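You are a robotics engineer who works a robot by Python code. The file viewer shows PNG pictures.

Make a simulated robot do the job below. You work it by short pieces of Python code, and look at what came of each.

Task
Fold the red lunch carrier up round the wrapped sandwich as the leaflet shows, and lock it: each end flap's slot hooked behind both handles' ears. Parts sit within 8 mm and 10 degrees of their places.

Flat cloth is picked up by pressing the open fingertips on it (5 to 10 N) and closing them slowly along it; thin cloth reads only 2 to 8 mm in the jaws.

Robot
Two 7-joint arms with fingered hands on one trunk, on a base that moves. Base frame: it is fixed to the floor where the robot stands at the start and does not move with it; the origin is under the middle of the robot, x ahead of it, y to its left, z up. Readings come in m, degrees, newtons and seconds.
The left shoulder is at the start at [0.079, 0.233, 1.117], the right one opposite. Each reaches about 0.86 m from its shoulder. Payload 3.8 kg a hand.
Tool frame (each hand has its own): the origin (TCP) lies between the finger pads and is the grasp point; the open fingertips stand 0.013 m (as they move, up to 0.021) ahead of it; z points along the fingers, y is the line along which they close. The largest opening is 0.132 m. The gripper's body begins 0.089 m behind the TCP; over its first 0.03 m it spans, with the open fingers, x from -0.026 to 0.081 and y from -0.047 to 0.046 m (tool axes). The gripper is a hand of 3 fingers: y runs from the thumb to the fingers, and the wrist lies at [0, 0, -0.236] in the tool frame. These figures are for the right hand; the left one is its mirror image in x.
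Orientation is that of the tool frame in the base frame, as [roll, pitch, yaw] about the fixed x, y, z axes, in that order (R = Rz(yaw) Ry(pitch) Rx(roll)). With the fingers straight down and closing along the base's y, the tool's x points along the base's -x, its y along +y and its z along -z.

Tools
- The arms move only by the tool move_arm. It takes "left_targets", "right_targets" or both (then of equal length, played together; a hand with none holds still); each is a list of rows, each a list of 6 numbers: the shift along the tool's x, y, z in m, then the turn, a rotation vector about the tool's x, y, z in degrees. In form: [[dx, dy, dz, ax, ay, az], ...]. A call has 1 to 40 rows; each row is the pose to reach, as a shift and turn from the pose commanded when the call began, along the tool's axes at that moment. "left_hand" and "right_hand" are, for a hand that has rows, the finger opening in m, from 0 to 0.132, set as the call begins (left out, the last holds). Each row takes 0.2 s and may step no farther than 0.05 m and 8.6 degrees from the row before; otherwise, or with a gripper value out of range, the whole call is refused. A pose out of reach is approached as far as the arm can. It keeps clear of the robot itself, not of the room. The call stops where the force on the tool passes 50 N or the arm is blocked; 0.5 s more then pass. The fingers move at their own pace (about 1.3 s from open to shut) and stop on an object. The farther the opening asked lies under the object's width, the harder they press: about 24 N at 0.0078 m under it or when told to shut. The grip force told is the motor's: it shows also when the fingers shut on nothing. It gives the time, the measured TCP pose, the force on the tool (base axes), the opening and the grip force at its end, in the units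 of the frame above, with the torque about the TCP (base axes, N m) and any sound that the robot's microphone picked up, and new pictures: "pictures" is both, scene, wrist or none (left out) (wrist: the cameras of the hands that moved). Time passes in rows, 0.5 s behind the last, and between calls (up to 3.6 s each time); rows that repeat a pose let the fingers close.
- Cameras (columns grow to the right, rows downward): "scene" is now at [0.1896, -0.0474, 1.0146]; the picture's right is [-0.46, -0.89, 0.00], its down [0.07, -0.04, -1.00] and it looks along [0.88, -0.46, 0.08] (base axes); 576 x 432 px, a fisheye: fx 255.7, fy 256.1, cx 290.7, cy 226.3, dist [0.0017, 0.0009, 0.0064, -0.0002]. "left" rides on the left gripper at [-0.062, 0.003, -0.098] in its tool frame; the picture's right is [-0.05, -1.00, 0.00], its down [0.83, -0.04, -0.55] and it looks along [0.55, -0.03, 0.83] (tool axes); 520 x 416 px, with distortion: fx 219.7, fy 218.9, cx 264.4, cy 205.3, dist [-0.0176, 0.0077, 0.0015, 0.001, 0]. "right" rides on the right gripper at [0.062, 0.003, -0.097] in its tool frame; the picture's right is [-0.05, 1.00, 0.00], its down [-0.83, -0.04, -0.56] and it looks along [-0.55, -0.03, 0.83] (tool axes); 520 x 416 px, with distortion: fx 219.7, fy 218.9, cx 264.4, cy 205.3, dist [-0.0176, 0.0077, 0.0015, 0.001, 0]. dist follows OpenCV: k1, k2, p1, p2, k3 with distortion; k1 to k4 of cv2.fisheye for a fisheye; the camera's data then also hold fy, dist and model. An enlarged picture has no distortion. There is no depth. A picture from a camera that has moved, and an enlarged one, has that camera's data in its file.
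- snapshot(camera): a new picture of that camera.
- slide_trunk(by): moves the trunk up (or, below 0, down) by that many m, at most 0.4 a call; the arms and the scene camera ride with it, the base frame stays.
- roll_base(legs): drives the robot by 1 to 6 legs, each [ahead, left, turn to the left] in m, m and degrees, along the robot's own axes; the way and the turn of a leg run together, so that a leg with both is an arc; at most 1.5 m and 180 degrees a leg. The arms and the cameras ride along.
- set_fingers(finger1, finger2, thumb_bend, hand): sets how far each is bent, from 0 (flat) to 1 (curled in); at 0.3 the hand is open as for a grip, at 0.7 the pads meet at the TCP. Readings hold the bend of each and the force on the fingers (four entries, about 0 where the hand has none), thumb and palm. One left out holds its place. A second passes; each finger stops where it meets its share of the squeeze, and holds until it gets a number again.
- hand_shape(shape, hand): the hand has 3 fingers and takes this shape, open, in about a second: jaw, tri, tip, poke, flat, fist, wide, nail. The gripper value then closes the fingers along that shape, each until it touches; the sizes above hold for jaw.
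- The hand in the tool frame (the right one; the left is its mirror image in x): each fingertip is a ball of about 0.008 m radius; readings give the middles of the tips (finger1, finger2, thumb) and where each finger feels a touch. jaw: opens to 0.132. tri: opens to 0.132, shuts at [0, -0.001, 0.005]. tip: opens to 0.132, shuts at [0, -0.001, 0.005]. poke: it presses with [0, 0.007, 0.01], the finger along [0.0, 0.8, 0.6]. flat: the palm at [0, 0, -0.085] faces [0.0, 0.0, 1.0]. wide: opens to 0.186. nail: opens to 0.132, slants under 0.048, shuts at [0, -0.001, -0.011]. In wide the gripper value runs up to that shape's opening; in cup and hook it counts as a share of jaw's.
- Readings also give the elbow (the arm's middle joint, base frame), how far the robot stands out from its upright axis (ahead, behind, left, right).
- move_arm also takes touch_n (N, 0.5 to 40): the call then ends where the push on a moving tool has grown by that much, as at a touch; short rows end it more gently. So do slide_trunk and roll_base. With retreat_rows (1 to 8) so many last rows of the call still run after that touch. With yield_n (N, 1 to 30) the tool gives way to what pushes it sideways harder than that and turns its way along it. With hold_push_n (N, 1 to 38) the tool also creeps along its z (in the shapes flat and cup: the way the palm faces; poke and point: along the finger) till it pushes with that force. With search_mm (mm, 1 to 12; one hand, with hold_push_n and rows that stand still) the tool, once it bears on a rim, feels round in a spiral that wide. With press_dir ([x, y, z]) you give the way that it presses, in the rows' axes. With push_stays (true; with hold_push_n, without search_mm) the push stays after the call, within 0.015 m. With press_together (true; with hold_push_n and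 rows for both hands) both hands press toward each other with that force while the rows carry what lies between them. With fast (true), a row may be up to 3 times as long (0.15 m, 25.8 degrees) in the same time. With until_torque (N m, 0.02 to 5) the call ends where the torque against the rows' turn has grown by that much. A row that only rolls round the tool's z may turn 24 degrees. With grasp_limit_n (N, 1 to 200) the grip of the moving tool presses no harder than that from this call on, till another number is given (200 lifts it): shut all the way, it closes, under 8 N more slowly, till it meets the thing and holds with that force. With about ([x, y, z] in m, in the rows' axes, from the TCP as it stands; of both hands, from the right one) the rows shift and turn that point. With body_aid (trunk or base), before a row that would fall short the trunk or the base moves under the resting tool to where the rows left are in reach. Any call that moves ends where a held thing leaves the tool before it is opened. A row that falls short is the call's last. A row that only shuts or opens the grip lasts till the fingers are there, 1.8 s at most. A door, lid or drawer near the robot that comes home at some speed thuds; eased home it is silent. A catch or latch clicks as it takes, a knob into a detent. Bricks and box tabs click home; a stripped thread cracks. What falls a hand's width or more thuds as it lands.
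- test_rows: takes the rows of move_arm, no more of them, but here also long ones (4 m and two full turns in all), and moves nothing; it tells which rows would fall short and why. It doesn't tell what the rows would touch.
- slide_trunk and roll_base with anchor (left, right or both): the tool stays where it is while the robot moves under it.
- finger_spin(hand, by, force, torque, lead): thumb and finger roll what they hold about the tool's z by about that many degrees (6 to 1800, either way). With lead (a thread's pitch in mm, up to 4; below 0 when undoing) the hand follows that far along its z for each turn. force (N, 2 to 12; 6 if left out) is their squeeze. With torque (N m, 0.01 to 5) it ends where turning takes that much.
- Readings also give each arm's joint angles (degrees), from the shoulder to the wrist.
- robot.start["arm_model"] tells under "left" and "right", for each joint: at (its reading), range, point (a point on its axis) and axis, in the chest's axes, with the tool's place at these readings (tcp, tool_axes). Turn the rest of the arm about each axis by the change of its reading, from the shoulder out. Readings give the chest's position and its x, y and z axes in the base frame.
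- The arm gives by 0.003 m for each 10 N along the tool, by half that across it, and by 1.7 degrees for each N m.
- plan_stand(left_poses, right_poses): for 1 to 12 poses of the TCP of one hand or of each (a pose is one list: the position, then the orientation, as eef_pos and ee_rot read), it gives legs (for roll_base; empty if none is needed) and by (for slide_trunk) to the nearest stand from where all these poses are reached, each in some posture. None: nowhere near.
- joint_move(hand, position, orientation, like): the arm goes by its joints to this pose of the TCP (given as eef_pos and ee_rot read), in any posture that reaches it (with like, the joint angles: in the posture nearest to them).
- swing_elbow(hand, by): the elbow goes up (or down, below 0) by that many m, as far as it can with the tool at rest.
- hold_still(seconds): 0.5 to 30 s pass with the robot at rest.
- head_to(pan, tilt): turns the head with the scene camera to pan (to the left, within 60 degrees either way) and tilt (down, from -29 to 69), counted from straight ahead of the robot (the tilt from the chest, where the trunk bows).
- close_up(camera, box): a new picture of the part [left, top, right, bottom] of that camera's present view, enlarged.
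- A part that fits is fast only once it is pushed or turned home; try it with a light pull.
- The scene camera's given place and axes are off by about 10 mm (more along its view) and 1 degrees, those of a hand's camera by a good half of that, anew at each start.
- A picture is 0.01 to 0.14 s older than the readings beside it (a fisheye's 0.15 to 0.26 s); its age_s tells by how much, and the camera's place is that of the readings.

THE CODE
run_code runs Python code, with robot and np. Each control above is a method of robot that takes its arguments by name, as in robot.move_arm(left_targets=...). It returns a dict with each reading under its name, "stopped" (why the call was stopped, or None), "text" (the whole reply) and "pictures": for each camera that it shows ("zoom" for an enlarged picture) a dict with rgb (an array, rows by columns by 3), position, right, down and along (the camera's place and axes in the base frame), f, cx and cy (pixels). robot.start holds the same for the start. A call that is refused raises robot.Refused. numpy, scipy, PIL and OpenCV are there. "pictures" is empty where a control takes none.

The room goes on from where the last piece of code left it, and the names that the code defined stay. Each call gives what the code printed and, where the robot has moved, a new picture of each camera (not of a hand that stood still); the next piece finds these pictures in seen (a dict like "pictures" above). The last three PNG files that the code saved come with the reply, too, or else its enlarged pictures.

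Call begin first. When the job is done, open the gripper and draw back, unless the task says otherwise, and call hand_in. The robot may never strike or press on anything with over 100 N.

Request:
begin()

```text
The code runs in /workdir/runs/start0.
time_s: 0.0
left_eef_pos: [0.4406, -0.0013, 1.0387]
left_ee_rot: [180.0, 0.0, -179.9]
left_ft_force: [0.9, -0.6, 0.9]
left_moment: [-0.01, 0.01, 0.02]
left_finger_gap: 0.1322
left_finger_force: 0.1
left_shape: jaw
left_bend: [0.3, 0.3, 0.3]
left_finger forces: [0.1, 0.1, 0.1, 0.1, 0.1, 0.0]
left_fingertips: [[-0.0119, 0.0747, 0.0057], [0.0117, 0.0745, 0.0049], [-0.0003, -0.0751, 0.0039]]
left_joint angles: [133.8, 44.9, -78.5, 96.4, -65.8, 92.5, -8.5]
left_elbow: [0.3706, 0.287, 1.2498]
right_eef_pos: [0.338, -0.2815, 1.1635]
right_ee_rot: [-180.0, 0.0, -180.0]
right_ft_force: [1.1, 0.3, -0.7]
right_moment: [-0.02, -0.02, -0.04]
right_finger_gap: 0.132
right_finger_force: 0.1
right_shape: jaw
right_bend: [0.3, 0.3, 0.3]
right_finger forces: [0.0, 0.0, 0.0, 0.1, 0.0, 0.0]
right_fingertips: [[0.0123, 0.074, 0.005], [-0.0122, 0.0746, 0.0044], [-0.0006, -0.0745, 0.0042]]
right_joint angles: [27.5, 136.4, 28.9, 107.2, -37.2, 99.0, 130.6]
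right_elbow: [0.1039, -0.4582, 1.3285]
trunk travel left (down, up): [-0.4, 0.082]
robot x, y, heading: [0.0015, -0.0004, 0.0]
stands out: [0.527, 0.28, 0.344, 0.536]
chest position: [0.0339, 0.0002, 1.1016]
chest axes: [[0.9148, 0.0, -0.4039], [0.0, 1.0, 0.0], [0.4039, 0.0, 0.9148]]
head pan, tilt: [-27.5, -4.9]
at 0 s; pictures: scene, right, left
```

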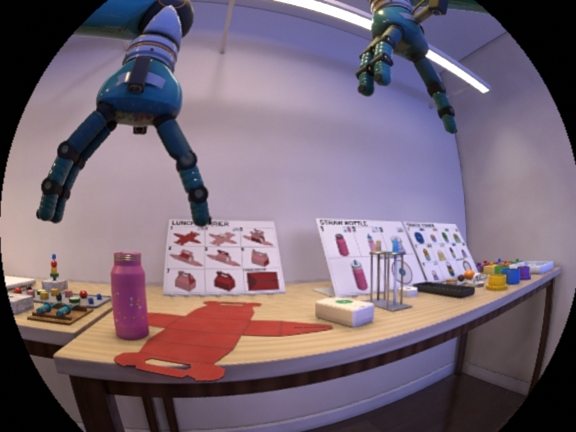

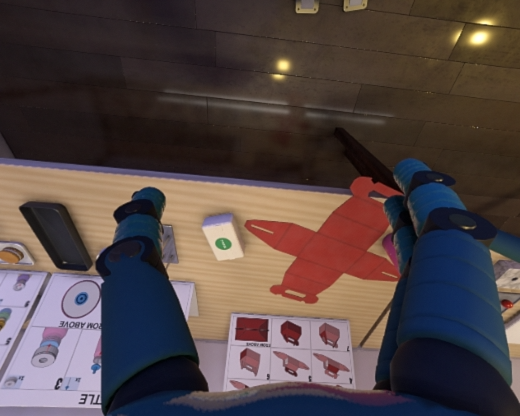

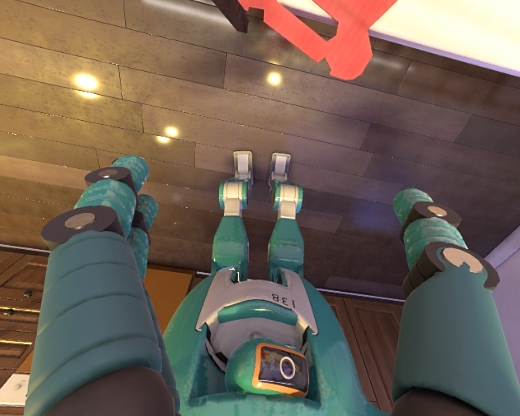

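```python
print(robot.start.keys())
for k,v in robot.start.items():
    if k not in('pictures','text'): print(k,v)
for c,p in robot.start['pictures'].items():
    print(c,{k:v for k,v in p.items() if k!='rgb'})
r=robot.close_up(camera='scene',box=[155,210,295,305])
print(r['text'])
```

```text
dict_keys(['stopped', 'text', 'time_s', 'left_eef_pos', 'left_ee_rot', 'left_ft_force', 'left_moment', 'left_finger_gap', 'left_finger_force', 'left_shape', 'left_bend', 'left_finger forces', 'left_fingertips', 'left_joint angles', 'left_elbow', 'right_eef_pos', 'right_ee_rot', 'right_ft_force', 'right_moment', 'right_finger_gap', 'right_finger_force', 'right_shape', 'right_bend', 'right_finger forces', 'right_fingertips', 'right_joint angles', 'right_elbow', 'trunk travel left (down, up)', 'robot x, y, heading', 'stands out', 'chest position', 'chest axes', 'head pan, tilt', 'pictures', 'arm_model'])
stopped None
time_s 0.0
left_eef_pos [0.4406, -0.0013, 1.0387]
left_ee_rot [180.0, 0.0, -179.9]
left_ft_force [0.9, -0.6, 0.9]
left_moment [-0.01, 0.01, 0.02]
left_finger_gap 0.1322
left_finger_force 0.1
left_shape jaw
left_bend [0.3, 0.3, 0.3]
left_finger forces [0.1, 0.1, 0.1, 0.1, 0.1, 0.0]
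left_fingertips [[-0.0119, 0.0747, 0.0057], [0.0117, 0.0745, 0.0049], [-0.0003, -0.0751, 0.0039]]
left_joint angles [133.8, 44.9, -78.5, 96.4, -65.8, 92.5, -8.5]
left_elbow [0.3706, 0.287, 1.2498]
right_eef_pos [0.338, -0.2815, 1.1635]
right_ee_rot [-180.0, 0.0, -180.0]
right_ft_force [1.1, 0.3, -0.7]
right_moment [-0.02, -0.02, -0.04]
right_finger_gap 0.132
right_finger_force 0.1
right_shape jaw
right_bend [0.3, 0.3, 0.3]
right_finger forces [0.0, 0.0, 0.0, 0.1, 0.0, 0.0]
right_fingertips [[0.0123, 0.074, 0.005], [-0.0122, 0.0746, 0.0044], [-0.0006, -0.0745, 0.0042]]
right_joint angles [27.5, 136.4, 28.9, 107.2, -37.2, 99.0, 130.6]
right_elbow [0.1039, -0.4582, 1.3285]
trunk travel left (down, up) [-0.4, 0.082]
robot x, y, heading [0.0015, -0.0004, 0.0]
stands out [0.527, 0.28, 0.344, 0.536]
chest position [0.0339, 0.0002, 1.1016]
chest axes [[0.9148, 0.0, -0.4039], [0.0, 1.0, 0.0], [0.4039, 0.0, 0.9148]]
head pan, tilt [-27.5, -4.9]
arm_model {'left': {'at': [133.77, 44.9, -78.48, 96.39, -65.78, 92.5, -8.49], 'range': [[-66.0, 170.0], [-23.0, 147.0], [-147.0, 147.0], [2.0, 144.0], [-164.0, 164.0], [-115.0, 115.0], [-172.0, 172.0]], 'point': [[0.02, 0.1739, 0.0], [0.0347, 0.2327, 0.033], [0.0966, 0.2582, 0.1028], [0.2465, 0.289, 0.2713], [0.2772, 0.1995, 0.3027], [0.3012, -0.0004, 0.3231], [0.3234, -0.0004, 0.2728]], 'axis': [[0.0, -0.9553, -0.2955], [-0.6917, -0.2134, 0.6899], [-0.6393, -0.2632, -0.7225], [0.7449, 0.0213, -0.6669], [-0.1185, 0.9878, -0.1009], [0.9044, 0.1493, 0.3997], [-0.4043, 0.0007, 0.9146]], 'slides': [False, False, False, False, False, False, False], 'tcp': [0.3968, -0.0005, 0.107], 'tool_axes': [[-0.9146, -0.0017, -0.4043], [-0.0013, 1.0, -0.0014], [0.4043, -0.0007, -0.9146]]}, 'right': {'at': [27.55, 136.43, 28.86, 107.15, -37.2, 98.99, 130.63],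 'range': [[-66.0, 170.0], [-23.0, 147.0], [-147.0, 147.0], [2.0, 144.0], [-164.0, 164.0], [-115.0, 115.0], [-172.0, 172.0]], 'point': [[0.02, -0.1739, 0.0], [0.0294, -0.2422, 0.0022], [0.0076, -0.3105, 0.0672], [-0.0262, -0.4562, 0.2387], [0.0318, -0.411, 0.306], [0.1577, -0.2808, 0.3963], [0.18, -0.2808, 0.346]], 'axis': [[0.0, -0.9553, 0.2955], [-0.8866, -0.1367, -0.4418], [-0.2259, -0.7056, 0.6716], [-0.7814, 0.543, 0.3075], [0.6224, 0.6432, 0.446], [-0.5956, 0.7589, -0.2633], [0.4043, 0.0, -0.9146]], 'slides': [False, False, False, False, False, False, False], 'tcp': [0.2533, -0.2808, 0.1801], 'tool_axes': [[-0.9146, 0.0, -0.4043], [0.0, 1.0, 0.0], [0.4043, 0.0, -0.9146]]}}
scene {'position': array([ 0.1896, -0.0474,  1.0146]), 'right': array([-0.4625, -0.8866,  0.    ]), 'down': array([ 0.075 , -0.0391, -0.9964]), 'along': array([ 0.8834, -0.4608,  0.0846]), 'f': 255.7, 'cx': 290.7, 'cy': 226.3, 'fy': 256.1, 'dist': array([ 0.0017,  0.0009,  0.0064, -0.0002]), 'model': 'fisheye', 'age_s': 0.2}
right {'position': array([ 0.2749, -0.2768,  1.2623]), 'right': array([ 5.190e-02,  9.986e-01, -1.000e-04]), 'down': array([ 0.8309, -0.0431,  0.5547]), 'along': array([ 0.554 , -0.0289, -0.832 ]), 'f': 219.7, 'cx': 264.4, 'cy': 205.3, 'fy': 218.9, 'dist': array([-0.0176,  0.0077,  0.0015,  0.001 ,  0.    ]), 'model': 'radial', 'age_s': 0.033}
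left {'position': array([0.5018, 0.0026, 1.1364]), 'right': array([ 5.260e-02, -9.987e-01,  8.000e-04]), 'down': array([-0.8306, -0.0433,  0.5553]), 'along': array([-0.5544, -0.0298, -0.8316]), 'f': 219.7, 'cx': 264.4, 'cy': 205.3, 'fy': 218.9, 'dist': array([-0.0176,  0.0077,  0.0015,  0.001 ,  0.    ]), 'model': 'radial', 'age_s': 0.021}
3.60 times; it has an f, cx and cy of its own
at 0 s; pictures: 002_zoom.png
```

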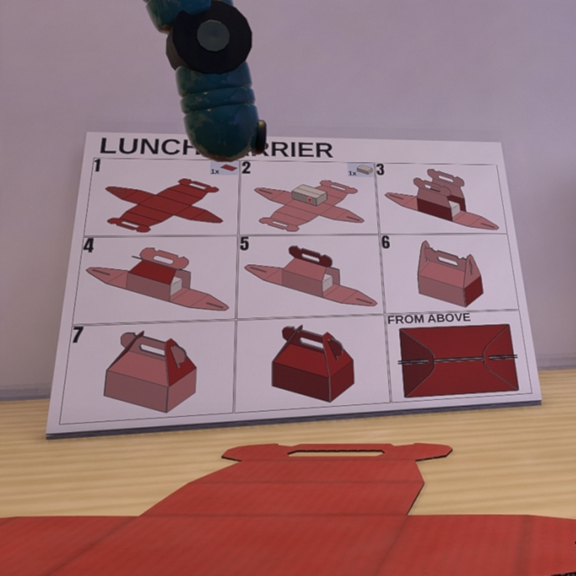

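```python
from PIL import Image
import cv2
def save(p,name,scale=1):
    a=p['rgb'] if isinstance(p,dict) else p
    im=Image.fromarray(np.asarray(a).astype(np.uint8))
    if scale!=1: im=im.resize((int(im.width*scale),int(im.height*scale)),Image.LANCZOS)
    im.save(name)
for i,b in enumerate([[165,225,230,273],[218,225,283,273],[162,255,228,303]]):
    r=robot.close_up(camera='scene',box=b)
    save(r['pictures']['zoom'],f'z{i}.png',1.5)
```

```text
at 0 s; pictures: z0.png, z1.png, z2.png
```

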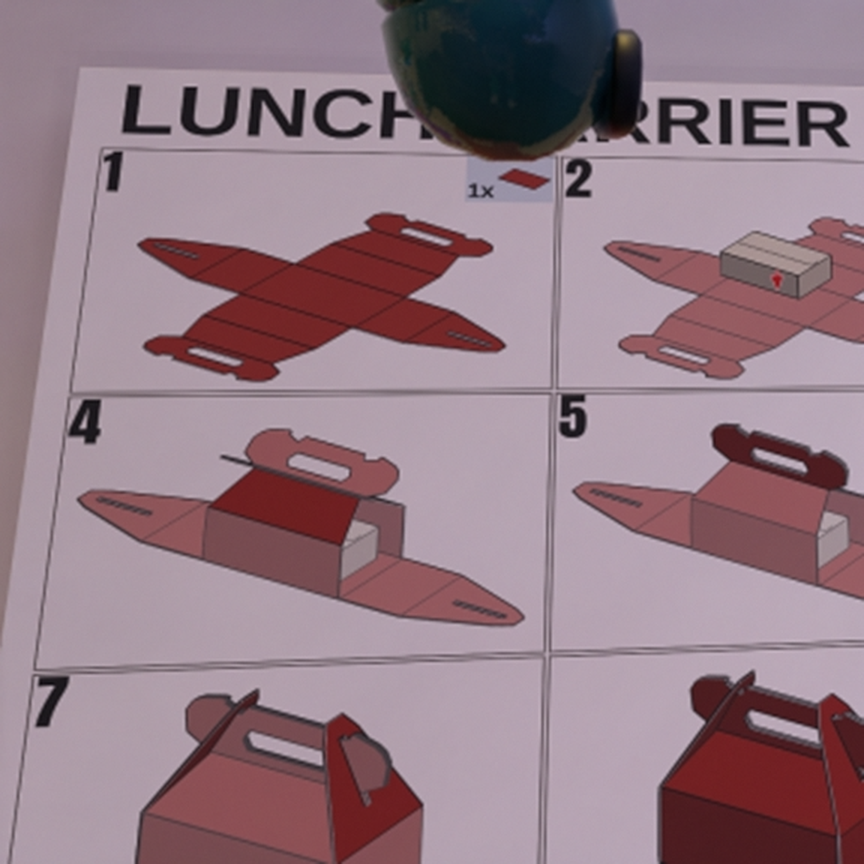

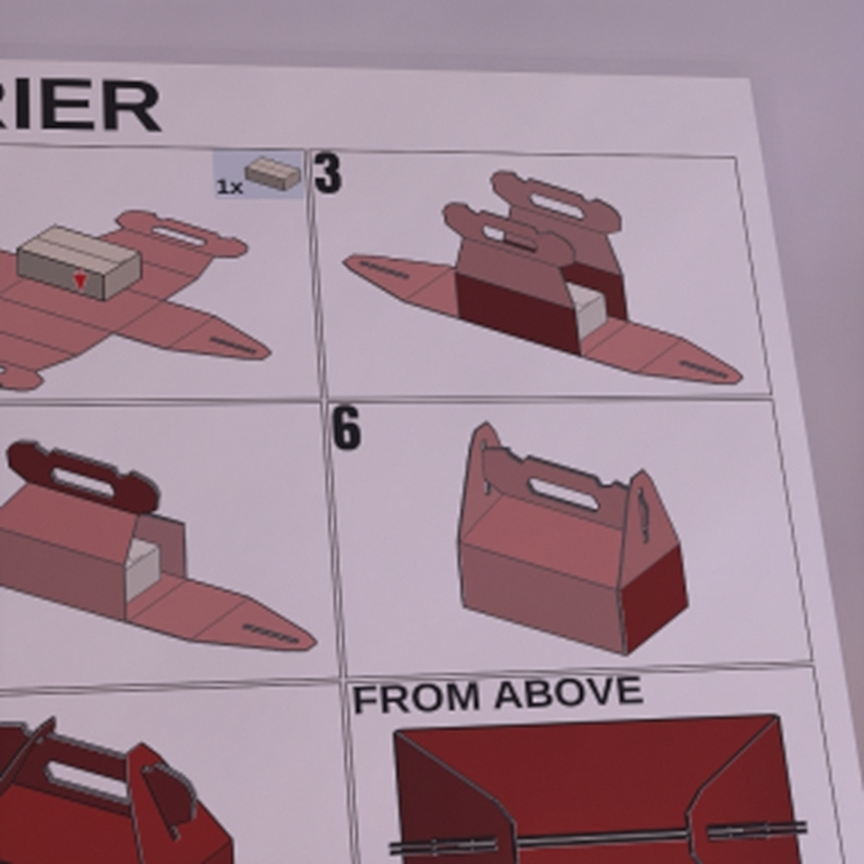

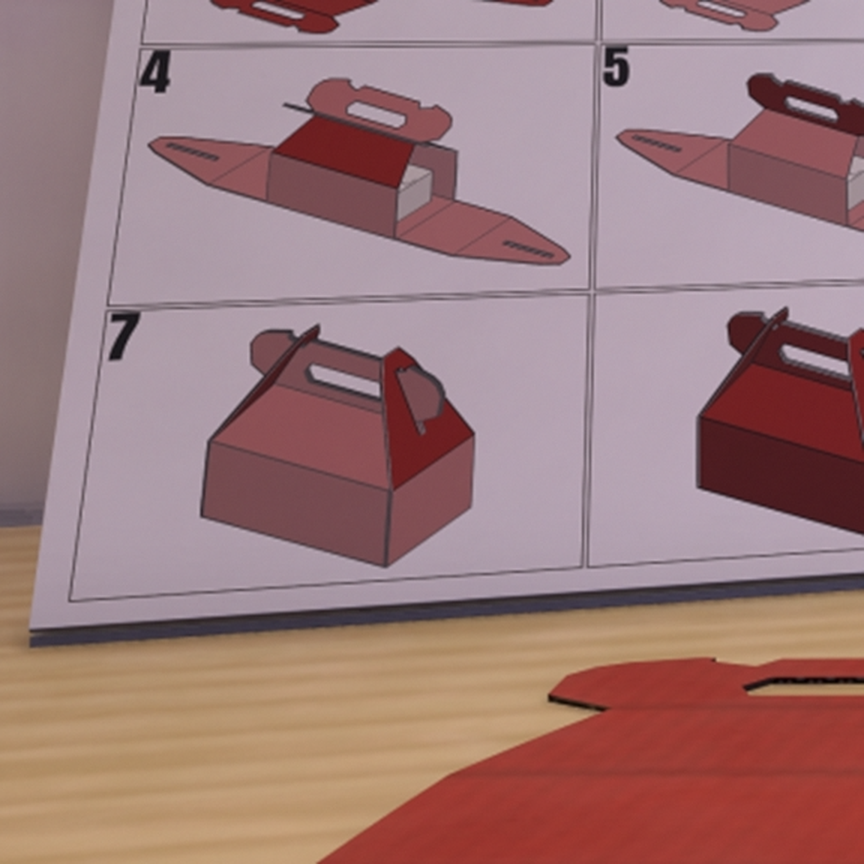

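```python
r=robot.close_up(camera='scene',box=[215,255,285,303]); save(r['pictures']['zoom'],'z0.png',1.5)
r=robot.close_up(camera='right',box=[190,150,420,330]); save(r['pictures']['zoom'],'z1.png',1.8); zr=r['pictures']['zoom']
r=robot.close_up(camera='scene',box=[90,240,400,400]); save(r['pictures']['zoom'],'z2.png',1.8); zs=r['pictures']['zoom']
print({k:v for k,v in zr.items() if k!='rgb'},zr['rgb'].shape)
print({k:v for k,v in zs.items() if k!='rgb'},zs['rgb'].shape)
```

```text
{'position': array([ 0.2749, -0.2768,  1.2623]), 'right': array([ 5.190e-02,  9.986e-01, -1.000e-04]), 'down': array([ 0.8309, -0.0431,  0.5547]), 'along': array([ 0.554 , -0.0289, -0.832 ]), 'f': 493.7, 'cx': 168.2, 'cy': 130.3, 'age_s': 0.033} (417, 520, 3)
{'position': array([ 0.1896, -0.0474,  1.0146]), 'right': array([-0.4625, -0.8866,  0.    ]), 'down': array([ 0.075 , -0.0391, -0.9964]), 'along': array([ 0.8834, -0.4608,  0.0846]), 'f': 320.0, 'cx': 400.4, 'cy': 106.1, 'age_s': 0.2} (576, 576, 3)
at 0 s; pictures: z0.png, z1.png, z2.png
```

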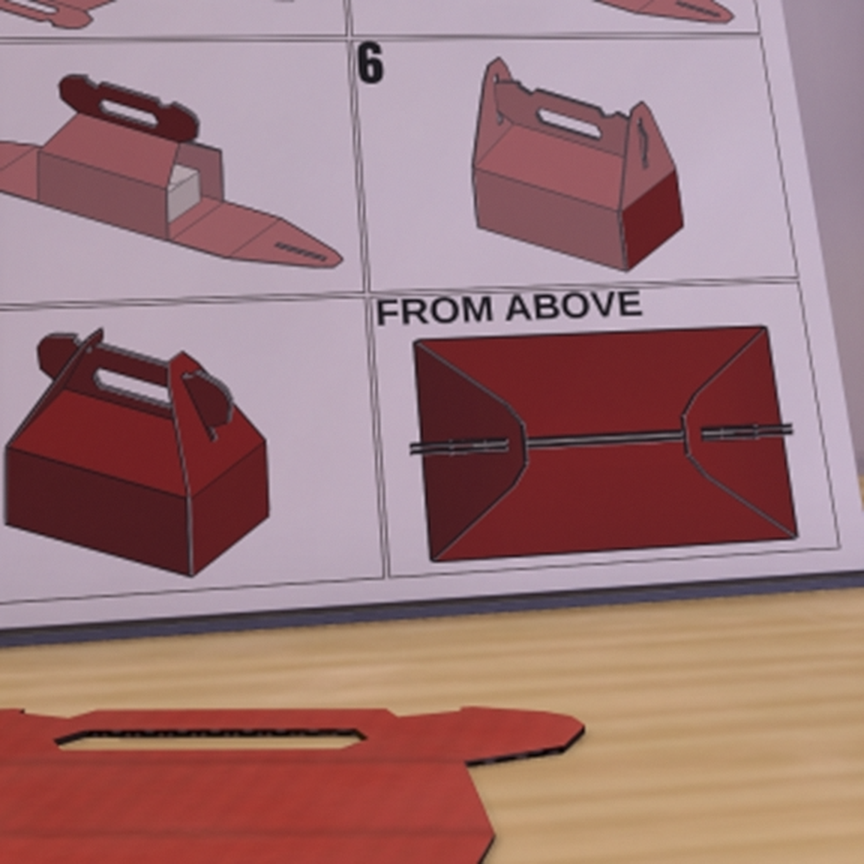

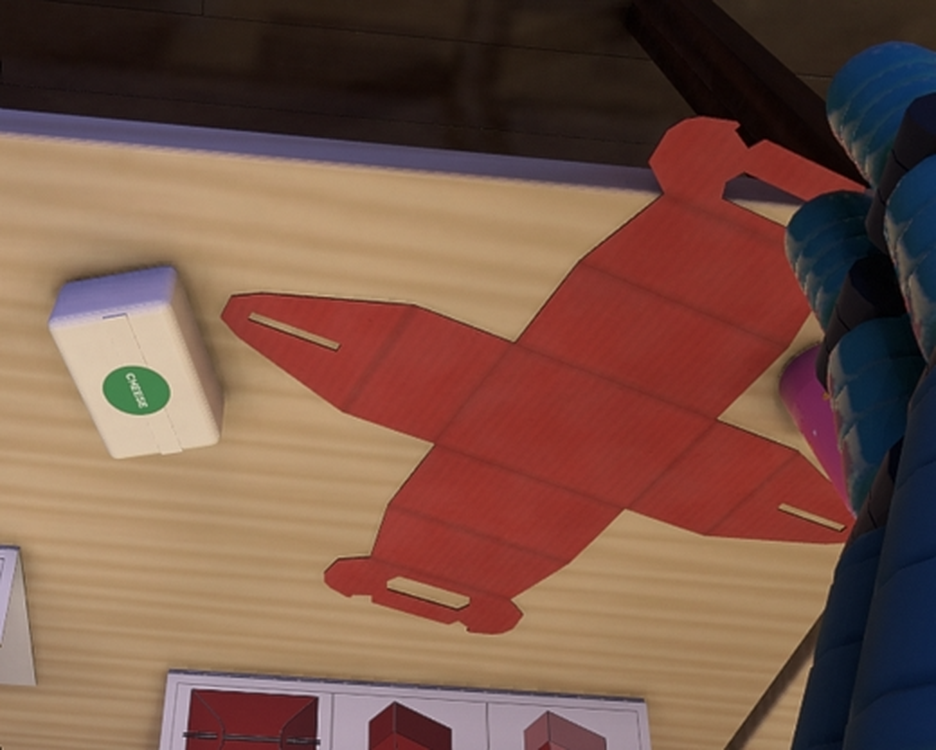

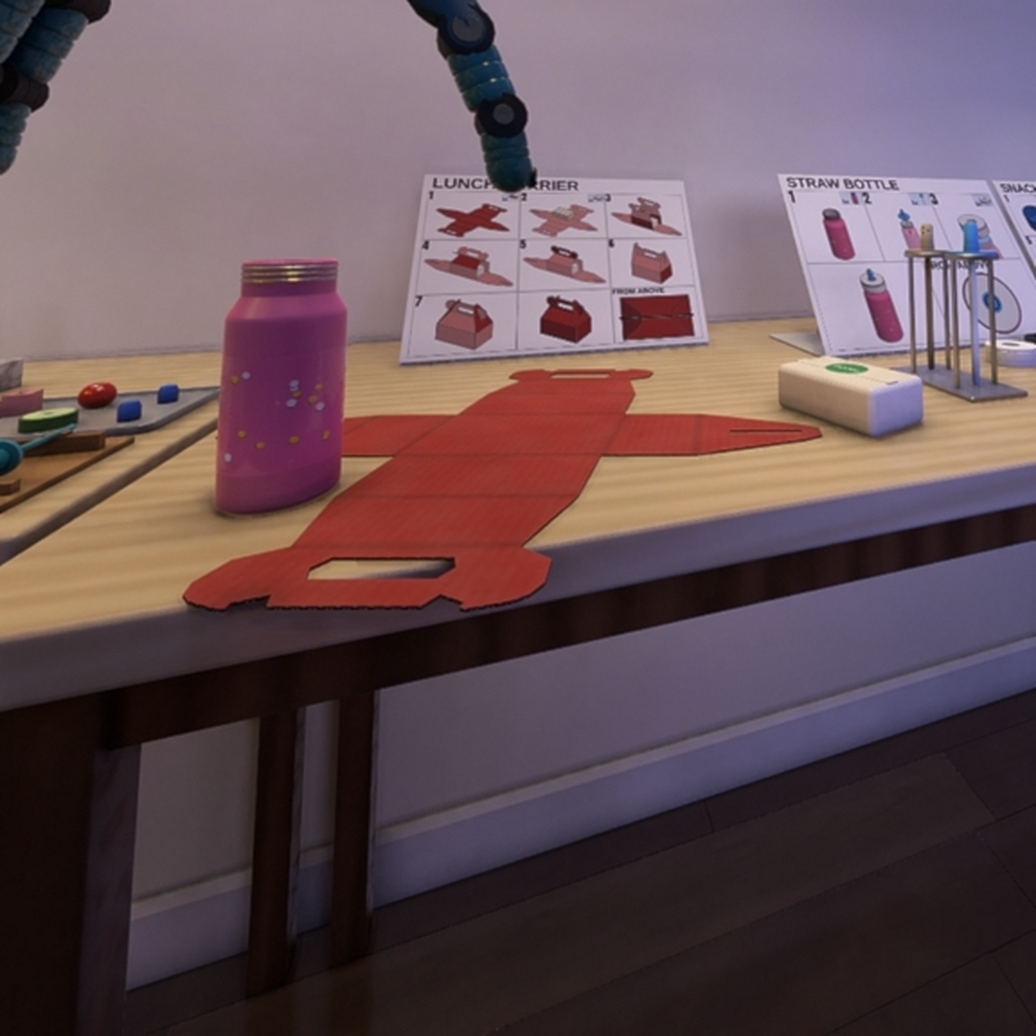

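```python
from scipy.spatial.transform import Rotation as Rot
np.set_printoptions(precision=4,suppress=True,linewidth=160)
def ray(p,u,v,scale=1):
    u=(u+0.5)/scale-0.5; v=(v+0.5)/scale-0.5
    fx=p['f']; fy=p.get('fy',fx)
    K=np.array([[fx,0,p['cx']],[0,fy,p['cy']],[0,0,1.]])
    m=p.get('model')
    pt=np.array([[[u,v]]],float)
    if m=='fisheye':
        x,y=(u-p['cx'])/fx,(v-p['cy'])/fy
        td=np.hypot(x,y); k=p['dist']; t=td
        for _ in range(20):
            t=td/(1+k[0]*t**2+k[1]*t**4+k[2]*t**6+k[3]*t**8)
        s=np.sin(t)/max(td,1e-9)
        d=x*s*p['right']+y*s*p['down']+np.cos(t)*p['along']
        return np.array(p['position']),d/np.linalg.norm(d)
    elif m=='radial':
        x,y=cv2.undistortPoints(pt,K,np.array(p['dist']))[0,0]
    else:
        x,y=(u-p['cx'])/fx,(v-p['cy'])/fy
    d=x*p['right']+y*p['down']+p['along']
    return np.array(p['position']),d/np.linalg.norm(d)
def proj(p,X,scale=1):
    X=np.atleast_2d(X)-p['position']
    c=np.stack([X@p['right'],X@p['down'],X@p['along']],1)
    fx=p['f']; fy=p.get('fy',fx); m=p.get('model')
    if m=='fisheye':
        r=np.hypot(c[:,0],c[:,1]); t=np.arctan2(r,c[:,2]); k=p['dist']
        td=t*(1+k[0]*t**2+k[1]*t**4+k[2]*t**6+k[3]*t**8)
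        x=c[:,0]/np.maximum(r,1e-9)*td; y=c[:,1]/np.maximum(r,1e-9)*td
    else:
        x=c[:,0]/c[:,2]; y=c[:,1]/c[:,2]
        if m=='radial':
            k1,k2,p1,p2,k3=p['dist']; r2=x*x+y*y; g=1+k1*r2+k2*r2**2+k3*r2**3
            x,y=x*g+2*p1*x*y+p2*(r2+2*x*x), y*g+p1*(r2+2*y*y)+2*p2*x*y
    uv=np.stack([fx*x+p['cx'],fy*y+p['cy']],1)
    return (uv+0.5)*scale-0.5
def tri(rays):
    A=np.zeros((3,3));b=np.zeros(3)
    for o,d in rays:
        M=np.eye(3)-np.outer(d,d);A+=M;b+=M@o
    X=np.linalg.solve(A,b)
    return X,[float(np.linalg.norm(np.cross(X-o,d))) for o,d in rays]
def onz(r,z):
    o,d=r; return o+d*(z-o[2])/d[2]
P={'nr':((515,342),(601,456)),'fr':((434,444),(622,414)),'fl':((625,510),(457,414)),'nl':((717,420),(407,455)),
 'tipR':((228,305),(820,434)),'earNR':((650,162),(550,562)),'farR':((372,555),(629,380)),'wallNR':((580,261),(580,496)),'sandlabel':((137,390),(846,369))}
for k,(a,b) in P.items():
    print(k,*tri([ray(zr,*a,1.8),ray(zs,*b,1.8)]))
```

```text
nr [ 0.6258 -0.1712  0.8563] [0.003041966176656599, 0.00304196617665659]
fr [ 0.7098 -0.2157  0.858 ] [0.0014388553110884134, 0.0014388553110883967]
fl [ 0.7821 -0.0827  0.8574] [0.0016644692536292723, 0.001664469253629473]
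nl [ 0.6941 -0.0416  0.8581] [0.005129472807927802, 0.005129472807927858]
tipR [ 0.5844 -0.3393  0.8595] [0.0049029618608947955, 0.004902961860894886]
earNR [ 0.5084 -0.1104  0.8519] [0.004217214179104817, 0.004217214179104753]
farR [ 0.8159 -0.2574  0.8617] [0.0019130332565278731, 0.0019130332565279642]
wallNR [ 0.5677 -0.1405  0.8561] [0.0039571021656535, 0.003957102165653499]
sandlabel [ 0.6092 -0.3886  0.9012] [0.004177543087895971, 0.004177543087895821]
at 0 s; pictures: none, as the robot has not moved
```

```python
from PIL import ImageDraw
ZT=0.856
def ortho(p,x0,x1,y0,y1,z,res=0.001,grid=0.05,name=None):
    # picture: up = +x, left = +y
    xs=np.arange(x1,x0,-res); ys=np.arange(y1,y0,-res)
    Y,X=np.meshgrid(ys,xs)
    Pw=np.stack([X.ravel(),Y.ravel(),np.full(X.size,z)],1)
    uv=proj(p,Pw).astype(np.float32)
    im=cv2.remap(np.asarray(p['rgb']).astype(np.uint8),uv[:,0].reshape(X.shape),uv[:,1].reshape(X.shape),cv2.INTER_CUBIC)
    I=Image.fromarray(im); d=ImageDraw.Draw(I)
    if grid:
        for gx in np.arange(np.ceil(x0/grid)*grid,x1,grid):
            for gy in np.arange(np.ceil(y0/grid)*grid,y1,grid):
                u=(y1-gy)/res; v=(x1-gx)/res
                d.line([u-3,v,u+3,v],fill=(0,255,255)); d.line([u,v-3,u,v+3],fill=(0,255,255))
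            d.text((2,(x1-gx)/res-5),f'{gx:.2f}',fill=(255,255,0))
        for gy in np.arange(np.ceil(y0/grid)*grid,y1,grid):
            d.text(((y1-gy)/res-12,2),f'{gy:.2f}',fill=(255,255,0))
    if name: I.save(name)
    return I
ortho(robot.start['pictures']['right'],0.4,1.1,-0.75,0.25,ZT,name='o1.png')
S=dict(robot.start)
def upd(r):
    global S
    for k,v in r.items():
        if k not in ('pictures',): S[k]=v
    return r
def Rm(rpy): return Rot.from_euler('xyz',rpy,degrees=True).as_matrix()
def rpy(R): return Rot.from_matrix(R).as_euler('xyz',degrees=True)
def pose(h): return np.array(S[h+'_eef_pos']),Rm(S[h+'_ee_rot'])
r=robot.head_to(pan=-15,tilt=10); upd(r); print(r['text'])
```

```text
time_s: 1.2
left_eef_pos: [0.4406, -0.0013, 1.0387]
left_ee_rot: [180.0, 0.0, -179.9]
left_ft_force: [-0.1, 0.0, -0.3]
left_moment: [0.02, -0.02, -0.01]
left_finger_gap: 0.1322
left_finger_force: 0.1
left_shape: jaw
left_bend: [0.3, 0.3, 0.3]
left_finger forces: [0.0, 0.0, 0.0, 0.0, 0.1, 0.0]
left_fingertips: [[-0.0119, 0.0747, 0.0057], [0.0117, 0.0745, 0.0049], [-0.0003, -0.0751, 0.0039]]
left_joint angles: [133.8, 44.9, -78.5, 96.4, -65.8, 92.5, -8.5]
left_elbow: [0.3706, 0.287, 1.2498]
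right_eef_pos: [0.338, -0.2815, 1.1635]
right_ee_rot: [-180.0, 0.0, -180.0]
right_ft_force: [-0.2, 0.3, 0.9]
right_moment: [-0.05, -0.02, 0.0]
right_finger_gap: 0.132
right_finger_force: 0.1
right_shape: jaw
right_bend: [0.3, 0.3, 0.3]
right_finger forces: [0.0, 0.0, 0.0, 0.0, 0.0, 0.0]
right_fingertips: [[0.0123, 0.074, 0.005], [-0.0122, 0.0746, 0.0044], [-0.0006, -0.0745, 0.0042]]
right_joint angles: [27.5, 136.4, 28.9, 107.2, -37.2, 99.0, 130.6]
right_elbow: [0.1039, -0.4582, 1.3285]
trunk travel left (down, up): [-0.4, 0.082]
robot x, y, heading: [0.0015, -0.0004, 0.0]
stands out: [0.527, 0.28, 0.344, 0.536]
chest position: [0.0339, 0.0002, 1.1016]
chest axes: [[0.9148, 0.0, -0.4039], [0.0, 1.0, 0.0], [0.4039, 0.0, 0.9148]]
head pan, tilt: [-15.1, 10.0]
at 1 s; pictures: scene, o1.png
```

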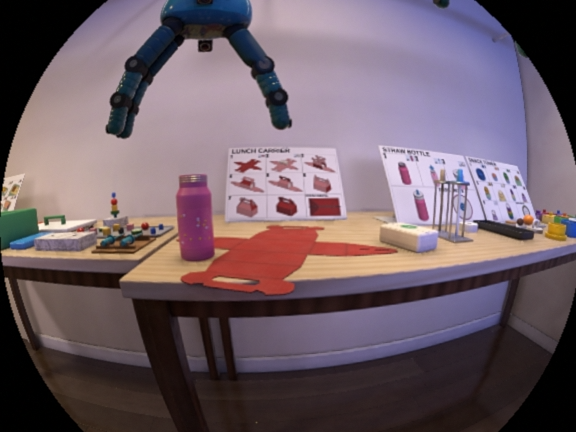

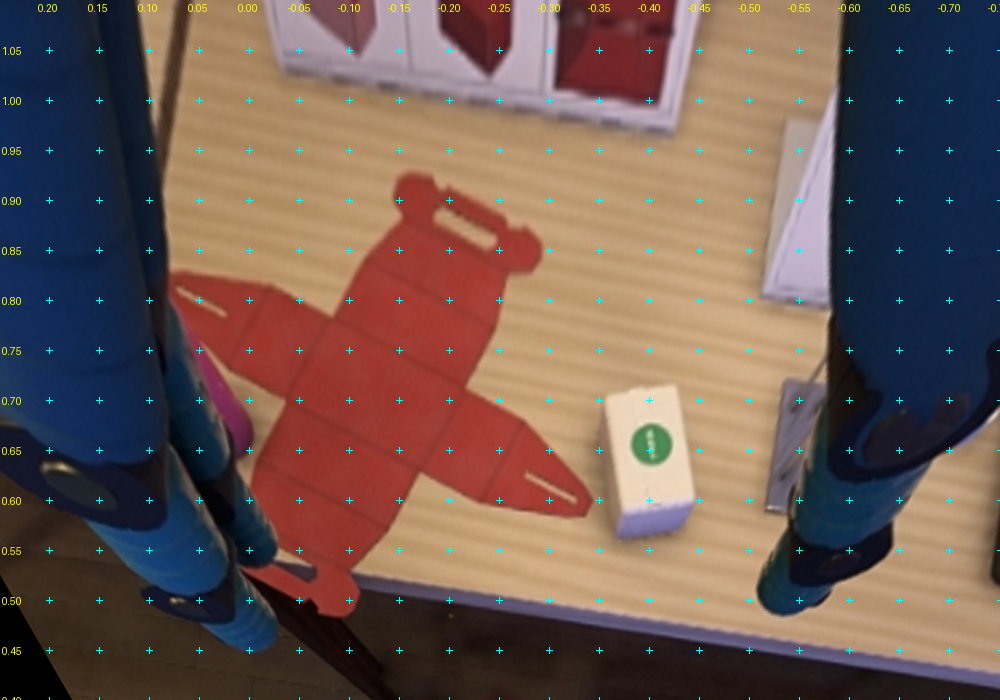

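```python
CMD={}
def sync(h=None):
    for k in ([h] if h else ['left','right']): CMD[k]=pose(k)
sync()
def interp(p0,R0,p1,R1,step=0.03,astep=7.0,n=None):
    rv=Rot.from_matrix(R0.T@R1).as_rotvec()
    if n is None: n=int(max(1,np.ceil(np.linalg.norm(p1-p0)/step),np.ceil(np.degrees(np.linalg.norm(rv))/astep)))
    return [(p0+(p1-p0)*t,R0@Rot.from_rotvec(rv*t).as_matrix()) for t in np.arange(1,n+1)/n]
def rows_of(h,path):
    p0,R0=CMD[h]
    return [list(map(float,R0.T@(np.array(p)-p0)))+list(map(float,Rot.from_matrix(R0.T@R).as_rotvec(degrees=True))) for p,R in path]
def brief(r,hs=('left','right')):
    s=f"t={r.get('time_s')} stopped={r.get('stopped')}"
    for h in hs:
        s+=f"\n {h}: p={S[h+'_eef_pos']} rot={S[h+'_ee_rot']} F={S[h+'_ft_force']} gap={S[h+'_finger_gap']} gf={S[h+'_finger_force']}"
    for l in r['text'].split('\n'):
        key=l.split(':')[0]
        if key not in robot.start and not l.startswith('at '): s+='\n >> '+l
    print(s)
def run(paths,quiet=False,**kw):
    # paths: dict hand -> list of (p,R)
    n=max(len(v) for v in paths.values())
    paths={h:list(v)+[v[-1]]*(n-len(v)) for h,v in paths.items()}
    for i in range(0,n,40):
        a={h+'_targets':rows_of(h,v[i:i+40]) for h,v in paths.items()}
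        r=upd(robot.move_arm(**a,**kw))
        for h,v in paths.items():
            tgt=v[i:i+40][-1]; p,R=pose(h)
            if r['stopped'] or 'hold_push_n' in kw or 'yield_n' in kw or np.linalg.norm(p-tgt[0])>0.012: sync(h)
            else: CMD[h]=(np.array(tgt[0],float),tgt[1])
        if r['stopped']: break
    if not quiet: brief(r,list(paths))
    return r
def line(h,p=None,R=None,step=0.03,astep=7.0,n=None):
    p0,R0=CMD[h]
    return interp(p0,R0,p0 if p is None else np.array(p,float),R0 if R is None else R,step,astep,n)
def go(h,p=None,R=None,step=0.03,astep=7.0,n=None,hold=0,grip=None,**kw):
    path=line(h,p,R,step,astep,n); path+= [path[-1]]*hold
    if grip is not None: kw[h+'_hand']=grip
    return run({h:path},**kw)
def test(h,path):
    r=robot.test_rows(**{h+'_targets':rows_of(h,path)}); print(r['text']); return r
def Rdown(yaw): # fingers down; yaw 0: tool x -> -X, y -> +Y
    return Rm([180,0,180+yaw])
r=upd(robot.slide_trunk(by=0.08)); print(r['text']); sync()
```

```text
time_s: 2.7
left_eef_pos: [0.4419, -0.0005, 1.1143]
left_ee_rot: [179.9, -0.5, 180.0]
left_ft_force: [-0.3, -0.2, 0.7]
left_moment: [0.03, 0.02, 0.02]
left_finger_gap: 0.1322
left_finger_force: 0.1
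left_shape: jaw
left_bend: [0.3, 0.3, 0.3]
left_finger forces: [0.1, 0.0, 0.1, 0.0, 0.1, 0.1]
left_fingertips: [[-0.0119, 0.0747, 0.0057], [0.0117, 0.0745, 0.0049], [-0.0003, -0.0751, 0.0039]]
left_joint angles: [109.6, 35.5, -69.2, 84.0, -74.2, 99.4, -16.0]
left_elbow: [0.3331, 0.2693, 1.2978]
right_eef_pos: [0.3394, -0.2807, 1.2407]
right_ee_rot: [-179.9, -0.2, 180.0]
right_ft_force: [-0.2, -0.8, -0.2]
right_moment: [-0.01, -0.05, 0.0]
right_finger_gap: 0.132
right_finger_force: 0.0
right_shape: jaw
right_bend: [0.3, 0.3, 0.3]
right_finger forces: [0.0, 0.1, 0.0, 0.0, 0.0, 0.0]
right_fingertips: [[0.0123, 0.074, 0.005], [-0.0122, 0.0746, 0.0044], [-0.0006, -0.0745, 0.0042]]
right_joint angles: [-1.4, 147.1, 28.7, 98.3, -32.9, 90.5, 118.1]
right_elbow: [0.0698, -0.406, 1.4506]
trunk travel left (down, up): [-0.48, 0.002]
robot x, y, heading: [0.0015, -0.0004, 0.0]
stands out: [0.529, 0.28, 0.335, 0.484]
chest position: [-0.0149, 0.0006, 1.1829]
chest axes: [[0.9916, 0.0, -0.1296], [0.0, 1.0, 0.0], [0.1296, 0.0, 0.9916]]
head pan, tilt: [-15.1, 10.0]
at 3 s; pictures: scene, right, left
```

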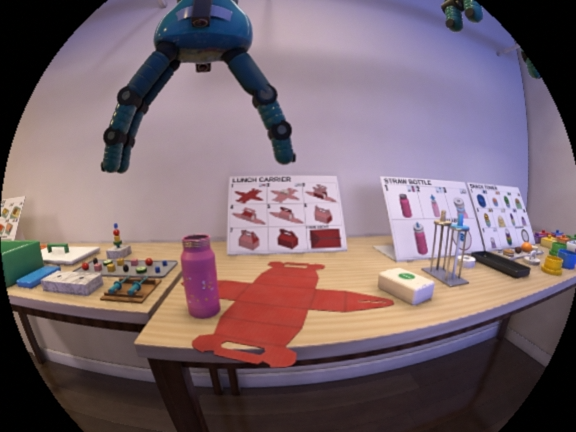

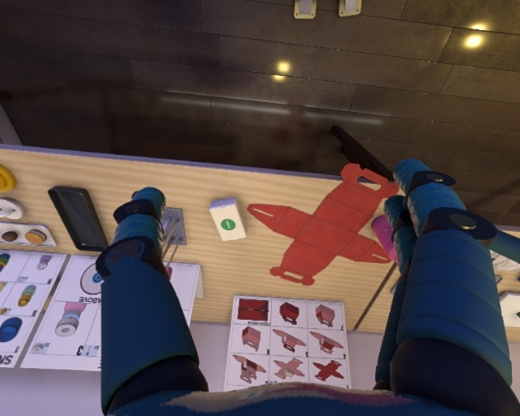

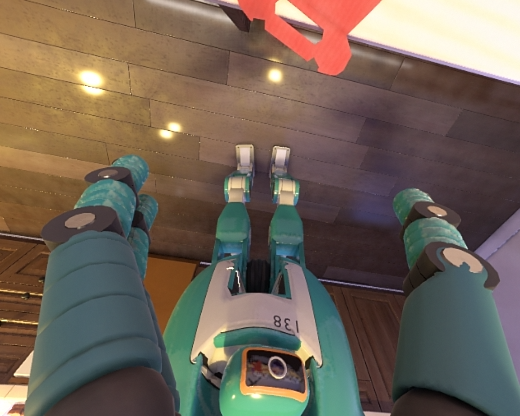

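```python
from scipy.optimize import least_squares
AM=robot.start['arm_model']
def chest(): return np.array(S['chest position']),np.array(S['chest axes']).T
def fk(h,q,ch=None,full=False):
    m=AM[h]; Rc=np.eye(3); tc=np.zeros(3); pts=[]
    for i in range(7):
        a=np.array(m['axis'][i]); a/=np.linalg.norm(a); p=np.array(m['point'][i])
        pts.append(Rc@p+tc)
        Ri=Rot.from_rotvec(a*np.radians(q[i]-m['at'][i])).as_matrix()
        tc=Rc@(p-Ri@p)+tc; Rc=Rc@Ri
    p=Rc@np.array(m['tcp'])+tc; R=Rc@np.array(m['tool_axes']).T
    c,C=ch or chest()
    if full: return c+C@p,C@R,[c+C@x for x in pts]
    return c+C@p,C@R
for h in ['left','right']:
    p,R=fk(h,S[h+'_joint angles']); print(p,rpy(R),S[h+'_eef_pos'])
def ik(h,p,R,q0=None,ch=None,tries=1,margin=5):
    rg=np.array(AM[h]['range']); lo,hi=rg[:,0]+margin,rg[:,1]-margin
    out=[]
    for t in range(tries):
        s=np.clip(np.array(q0 if q0 is not None else S[h+'_joint angles'],float),lo+.1,hi-.1) if t==0 else np.random.uniform(lo,hi)
        def f(q):
            a,B=fk(h,q,ch); return np.r_[(a-p)*100,Rot.from_matrix(R.T@B).as_rotvec()*20,(q-s)*1e-4]
        o=least_squares(f,s,bounds=(lo,hi)); e=np.linalg.norm(o.fun[:6])
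        out.append((e,o.x))
    return out
test('left',line('left',[0.33,0.25,1.2]))
r=go('left',[0.33,0.25,1.2]); print(S['left_joint angles'],S['left_elbow'],S['stands out'])
```

```text
[0.4416 0.0005 1.1155] [179.8037  -0.4389 179.9854] [0.4419, -0.0005, 1.1143]
[ 0.3401 -0.2804  1.2409] [-179.8375   -0.3332 -179.9898] [0.3394, -0.2807, 1.2407]
every row is in reach
left fingertips at the last pose, as now bent (base frame): [[0.339, 0.324, 1.197], [0.315, 0.324, 1.197], [0.327, 0.175, 1.199]]
t=5.3 stopped=None
 left: p=[0.3269, 0.2512, 1.2015] rot=[180.0, -0.1, 179.8] F=[-0.8, 0.2, 0.0] gap=0.1322 gf=0.1
 >> left joints allow a turn about the tool's z of: [150.0, -200.0]
[107.3, 83.2, -58.6, 115.2, -56.5, 109.1, -25.9] [0.1844, 0.4895, 1.3265] [0.415, 0.28, 0.554, 0.485]
at 5 s; pictures: scene, left
```

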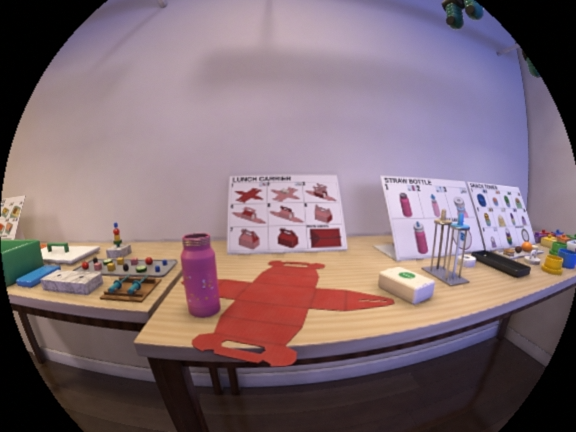

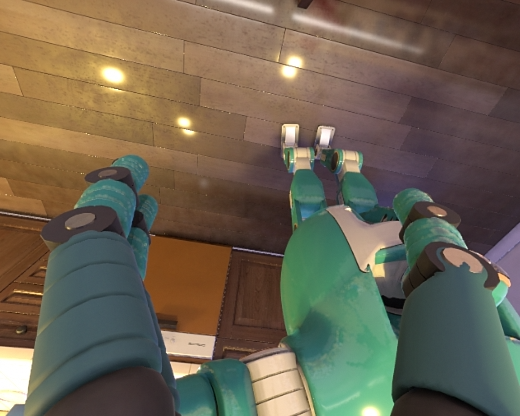

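```python
def base_to(x,y,hd,**kw):
    X,Y,H=S['robot x, y, heading']; a=np.radians(H)
    d=np.array([x-X,y-Y]); dl=np.array([np.cos(a)*d[0]+np.sin(a)*d[1],-np.sin(a)*d[0]+np.cos(a)*d[1]])
    legs=[]
    if np.linalg.norm(dl)>0.003: legs.append([float(dl[0]),float(dl[1]),0.])
    if abs(hd-H)>0.5: legs.append([0.,0.,float(hd-H)])
    r=upd(robot.roll_base(legs=legs,**kw)); sync(); brief(r); print(S['robot x, y, heading'],S['stands out'],S['chest position']); return r
r=base_to(0.17,-0.13,-9)
r=upd(robot.head_to(pan=5,tilt=25))
print({k:v for k,v in r['pictures']['scene'].items() if k!='rgb'})
```

```text
t=7.9 stopped=None
 left: p=[0.531, 0.0664, 1.2014] rot=[179.9, -0.2, 170.8] F=[-0.9, 0.2, 0.2] gap=0.1322 gf=0.1
 right: p=[0.4584, -0.4596, 1.2424] rot=[-179.9, 0.1, 170.9] F=[0.4, 0.5, -1.0] gap=0.132 gf=0.0
[0.1716, -0.1293, -9.1] [0.415, 0.28, 0.554, 0.485] [0.1524, -0.1262, 1.1833]
{'position': array([ 0.3813, -0.1542,  1.0687]), 'right': array([-0.0718, -0.9974,  0.    ]), 'down': array([-0.4224,  0.0304, -0.9059]), 'along': array([ 0.9036, -0.0651, -0.4235]), 'f': 255.7, 'cx': 290.7, 'cy': 226.3, 'fy': 256.1, 'dist': array([ 0.0017,  0.0009,  0.0064, -0.0002]), 'model': 'fisheye', 'age_s': 0.179}
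at 9 s; pictures: scene, right, left
```

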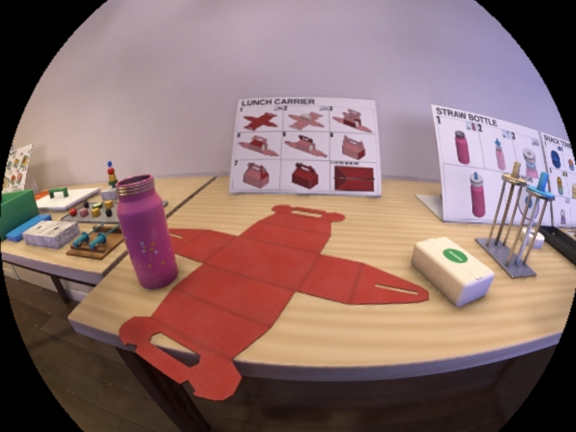

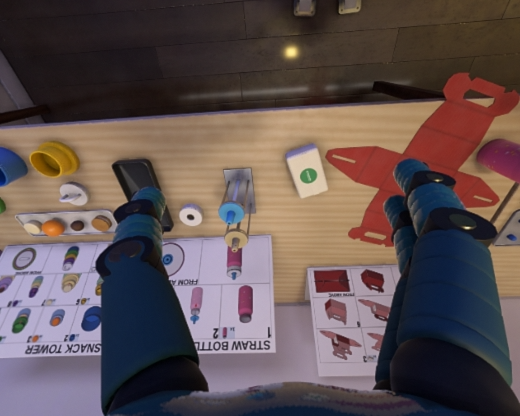

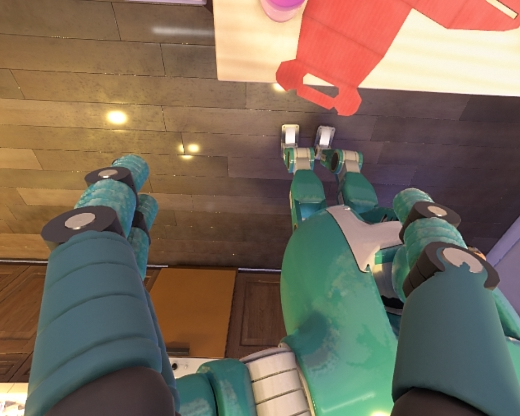

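```python
VIEWS=[]
def snap(cam):
    r=robot.snapshot(camera=cam); p=r['pictures'][cam]
    if cam!='scene': p['tcp']=pose(cam)
    return p
def zoom(cam,box,name=None,scale=1.5):
    p=robot.close_up(camera=cam,box=[int(b) for b in box])['pictures']['zoom']
    if cam!='scene': p['tcp']=pose(cam)
    p['cam']=cam
    if name: save(p,name,scale)
    return p
r=go('left',[0.50,0.15,1.22],Rdown(-9))
path=line('right',[0.62,-0.16,1.2],Rdown(-28))
test('right',path)
r=run({'right':path}); sync(); print(S['right_joint angles'],S['right_elbow'])
p=snap('right'); VIEWS.append(p)
ortho(p,0.45,1.0,-0.55,0.15,ZT,res=0.0007,name='o1.png')
```

```text
t=10.4 stopped=None
 left: p=[0.5003, 0.1515, 1.2203] rot=[180.0, -0.1, 170.8] F=[0.5, -0.5, 0.3] gap=0.1322 gf=0.0
 >> left joints allow a turn about the tool's z of: [130.0, -210.0]
right hand would fall short: row 4, 5, 6, 7, 8, 9, 10, 11, 12 (row 4: joint 2 at its end (1 is at the shoulder); short by 0.024 m and 1.0 degrees; another posture of the arm reaches the last pose; with body_aid the robot looks for a place from which the rows are in reach)
right fingertips at the last pose, as now bent (base frame): [[0.644, -0.09, 1.196], [0.665, -0.101, 1.196], [0.585, -0.227, 1.197]]
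t=12.7 stopped=None
 right: p=[0.5006, -0.3822, 1.2321] rot=[180.0, 0.2, 165.5] F=[-1.2, 0.2, 0.9] gap=0.132 gf=0.2
 >> right hand out of reach, approached as far as the arm can: row 4 (row 4: joint 2 at its end (1 is at the shoulder); short by 0.023 m and 1.0 degrees)
 >> right joints allow a turn about the tool's z of: [20.0, -320.0]
[-44.4, 146.5, 87.6, 92.4, -51.7, 102.0, 148.7] [0.2774, -0.5672, 1.3851]
at 13 s; pictures: scene, right, left, o1.png
```

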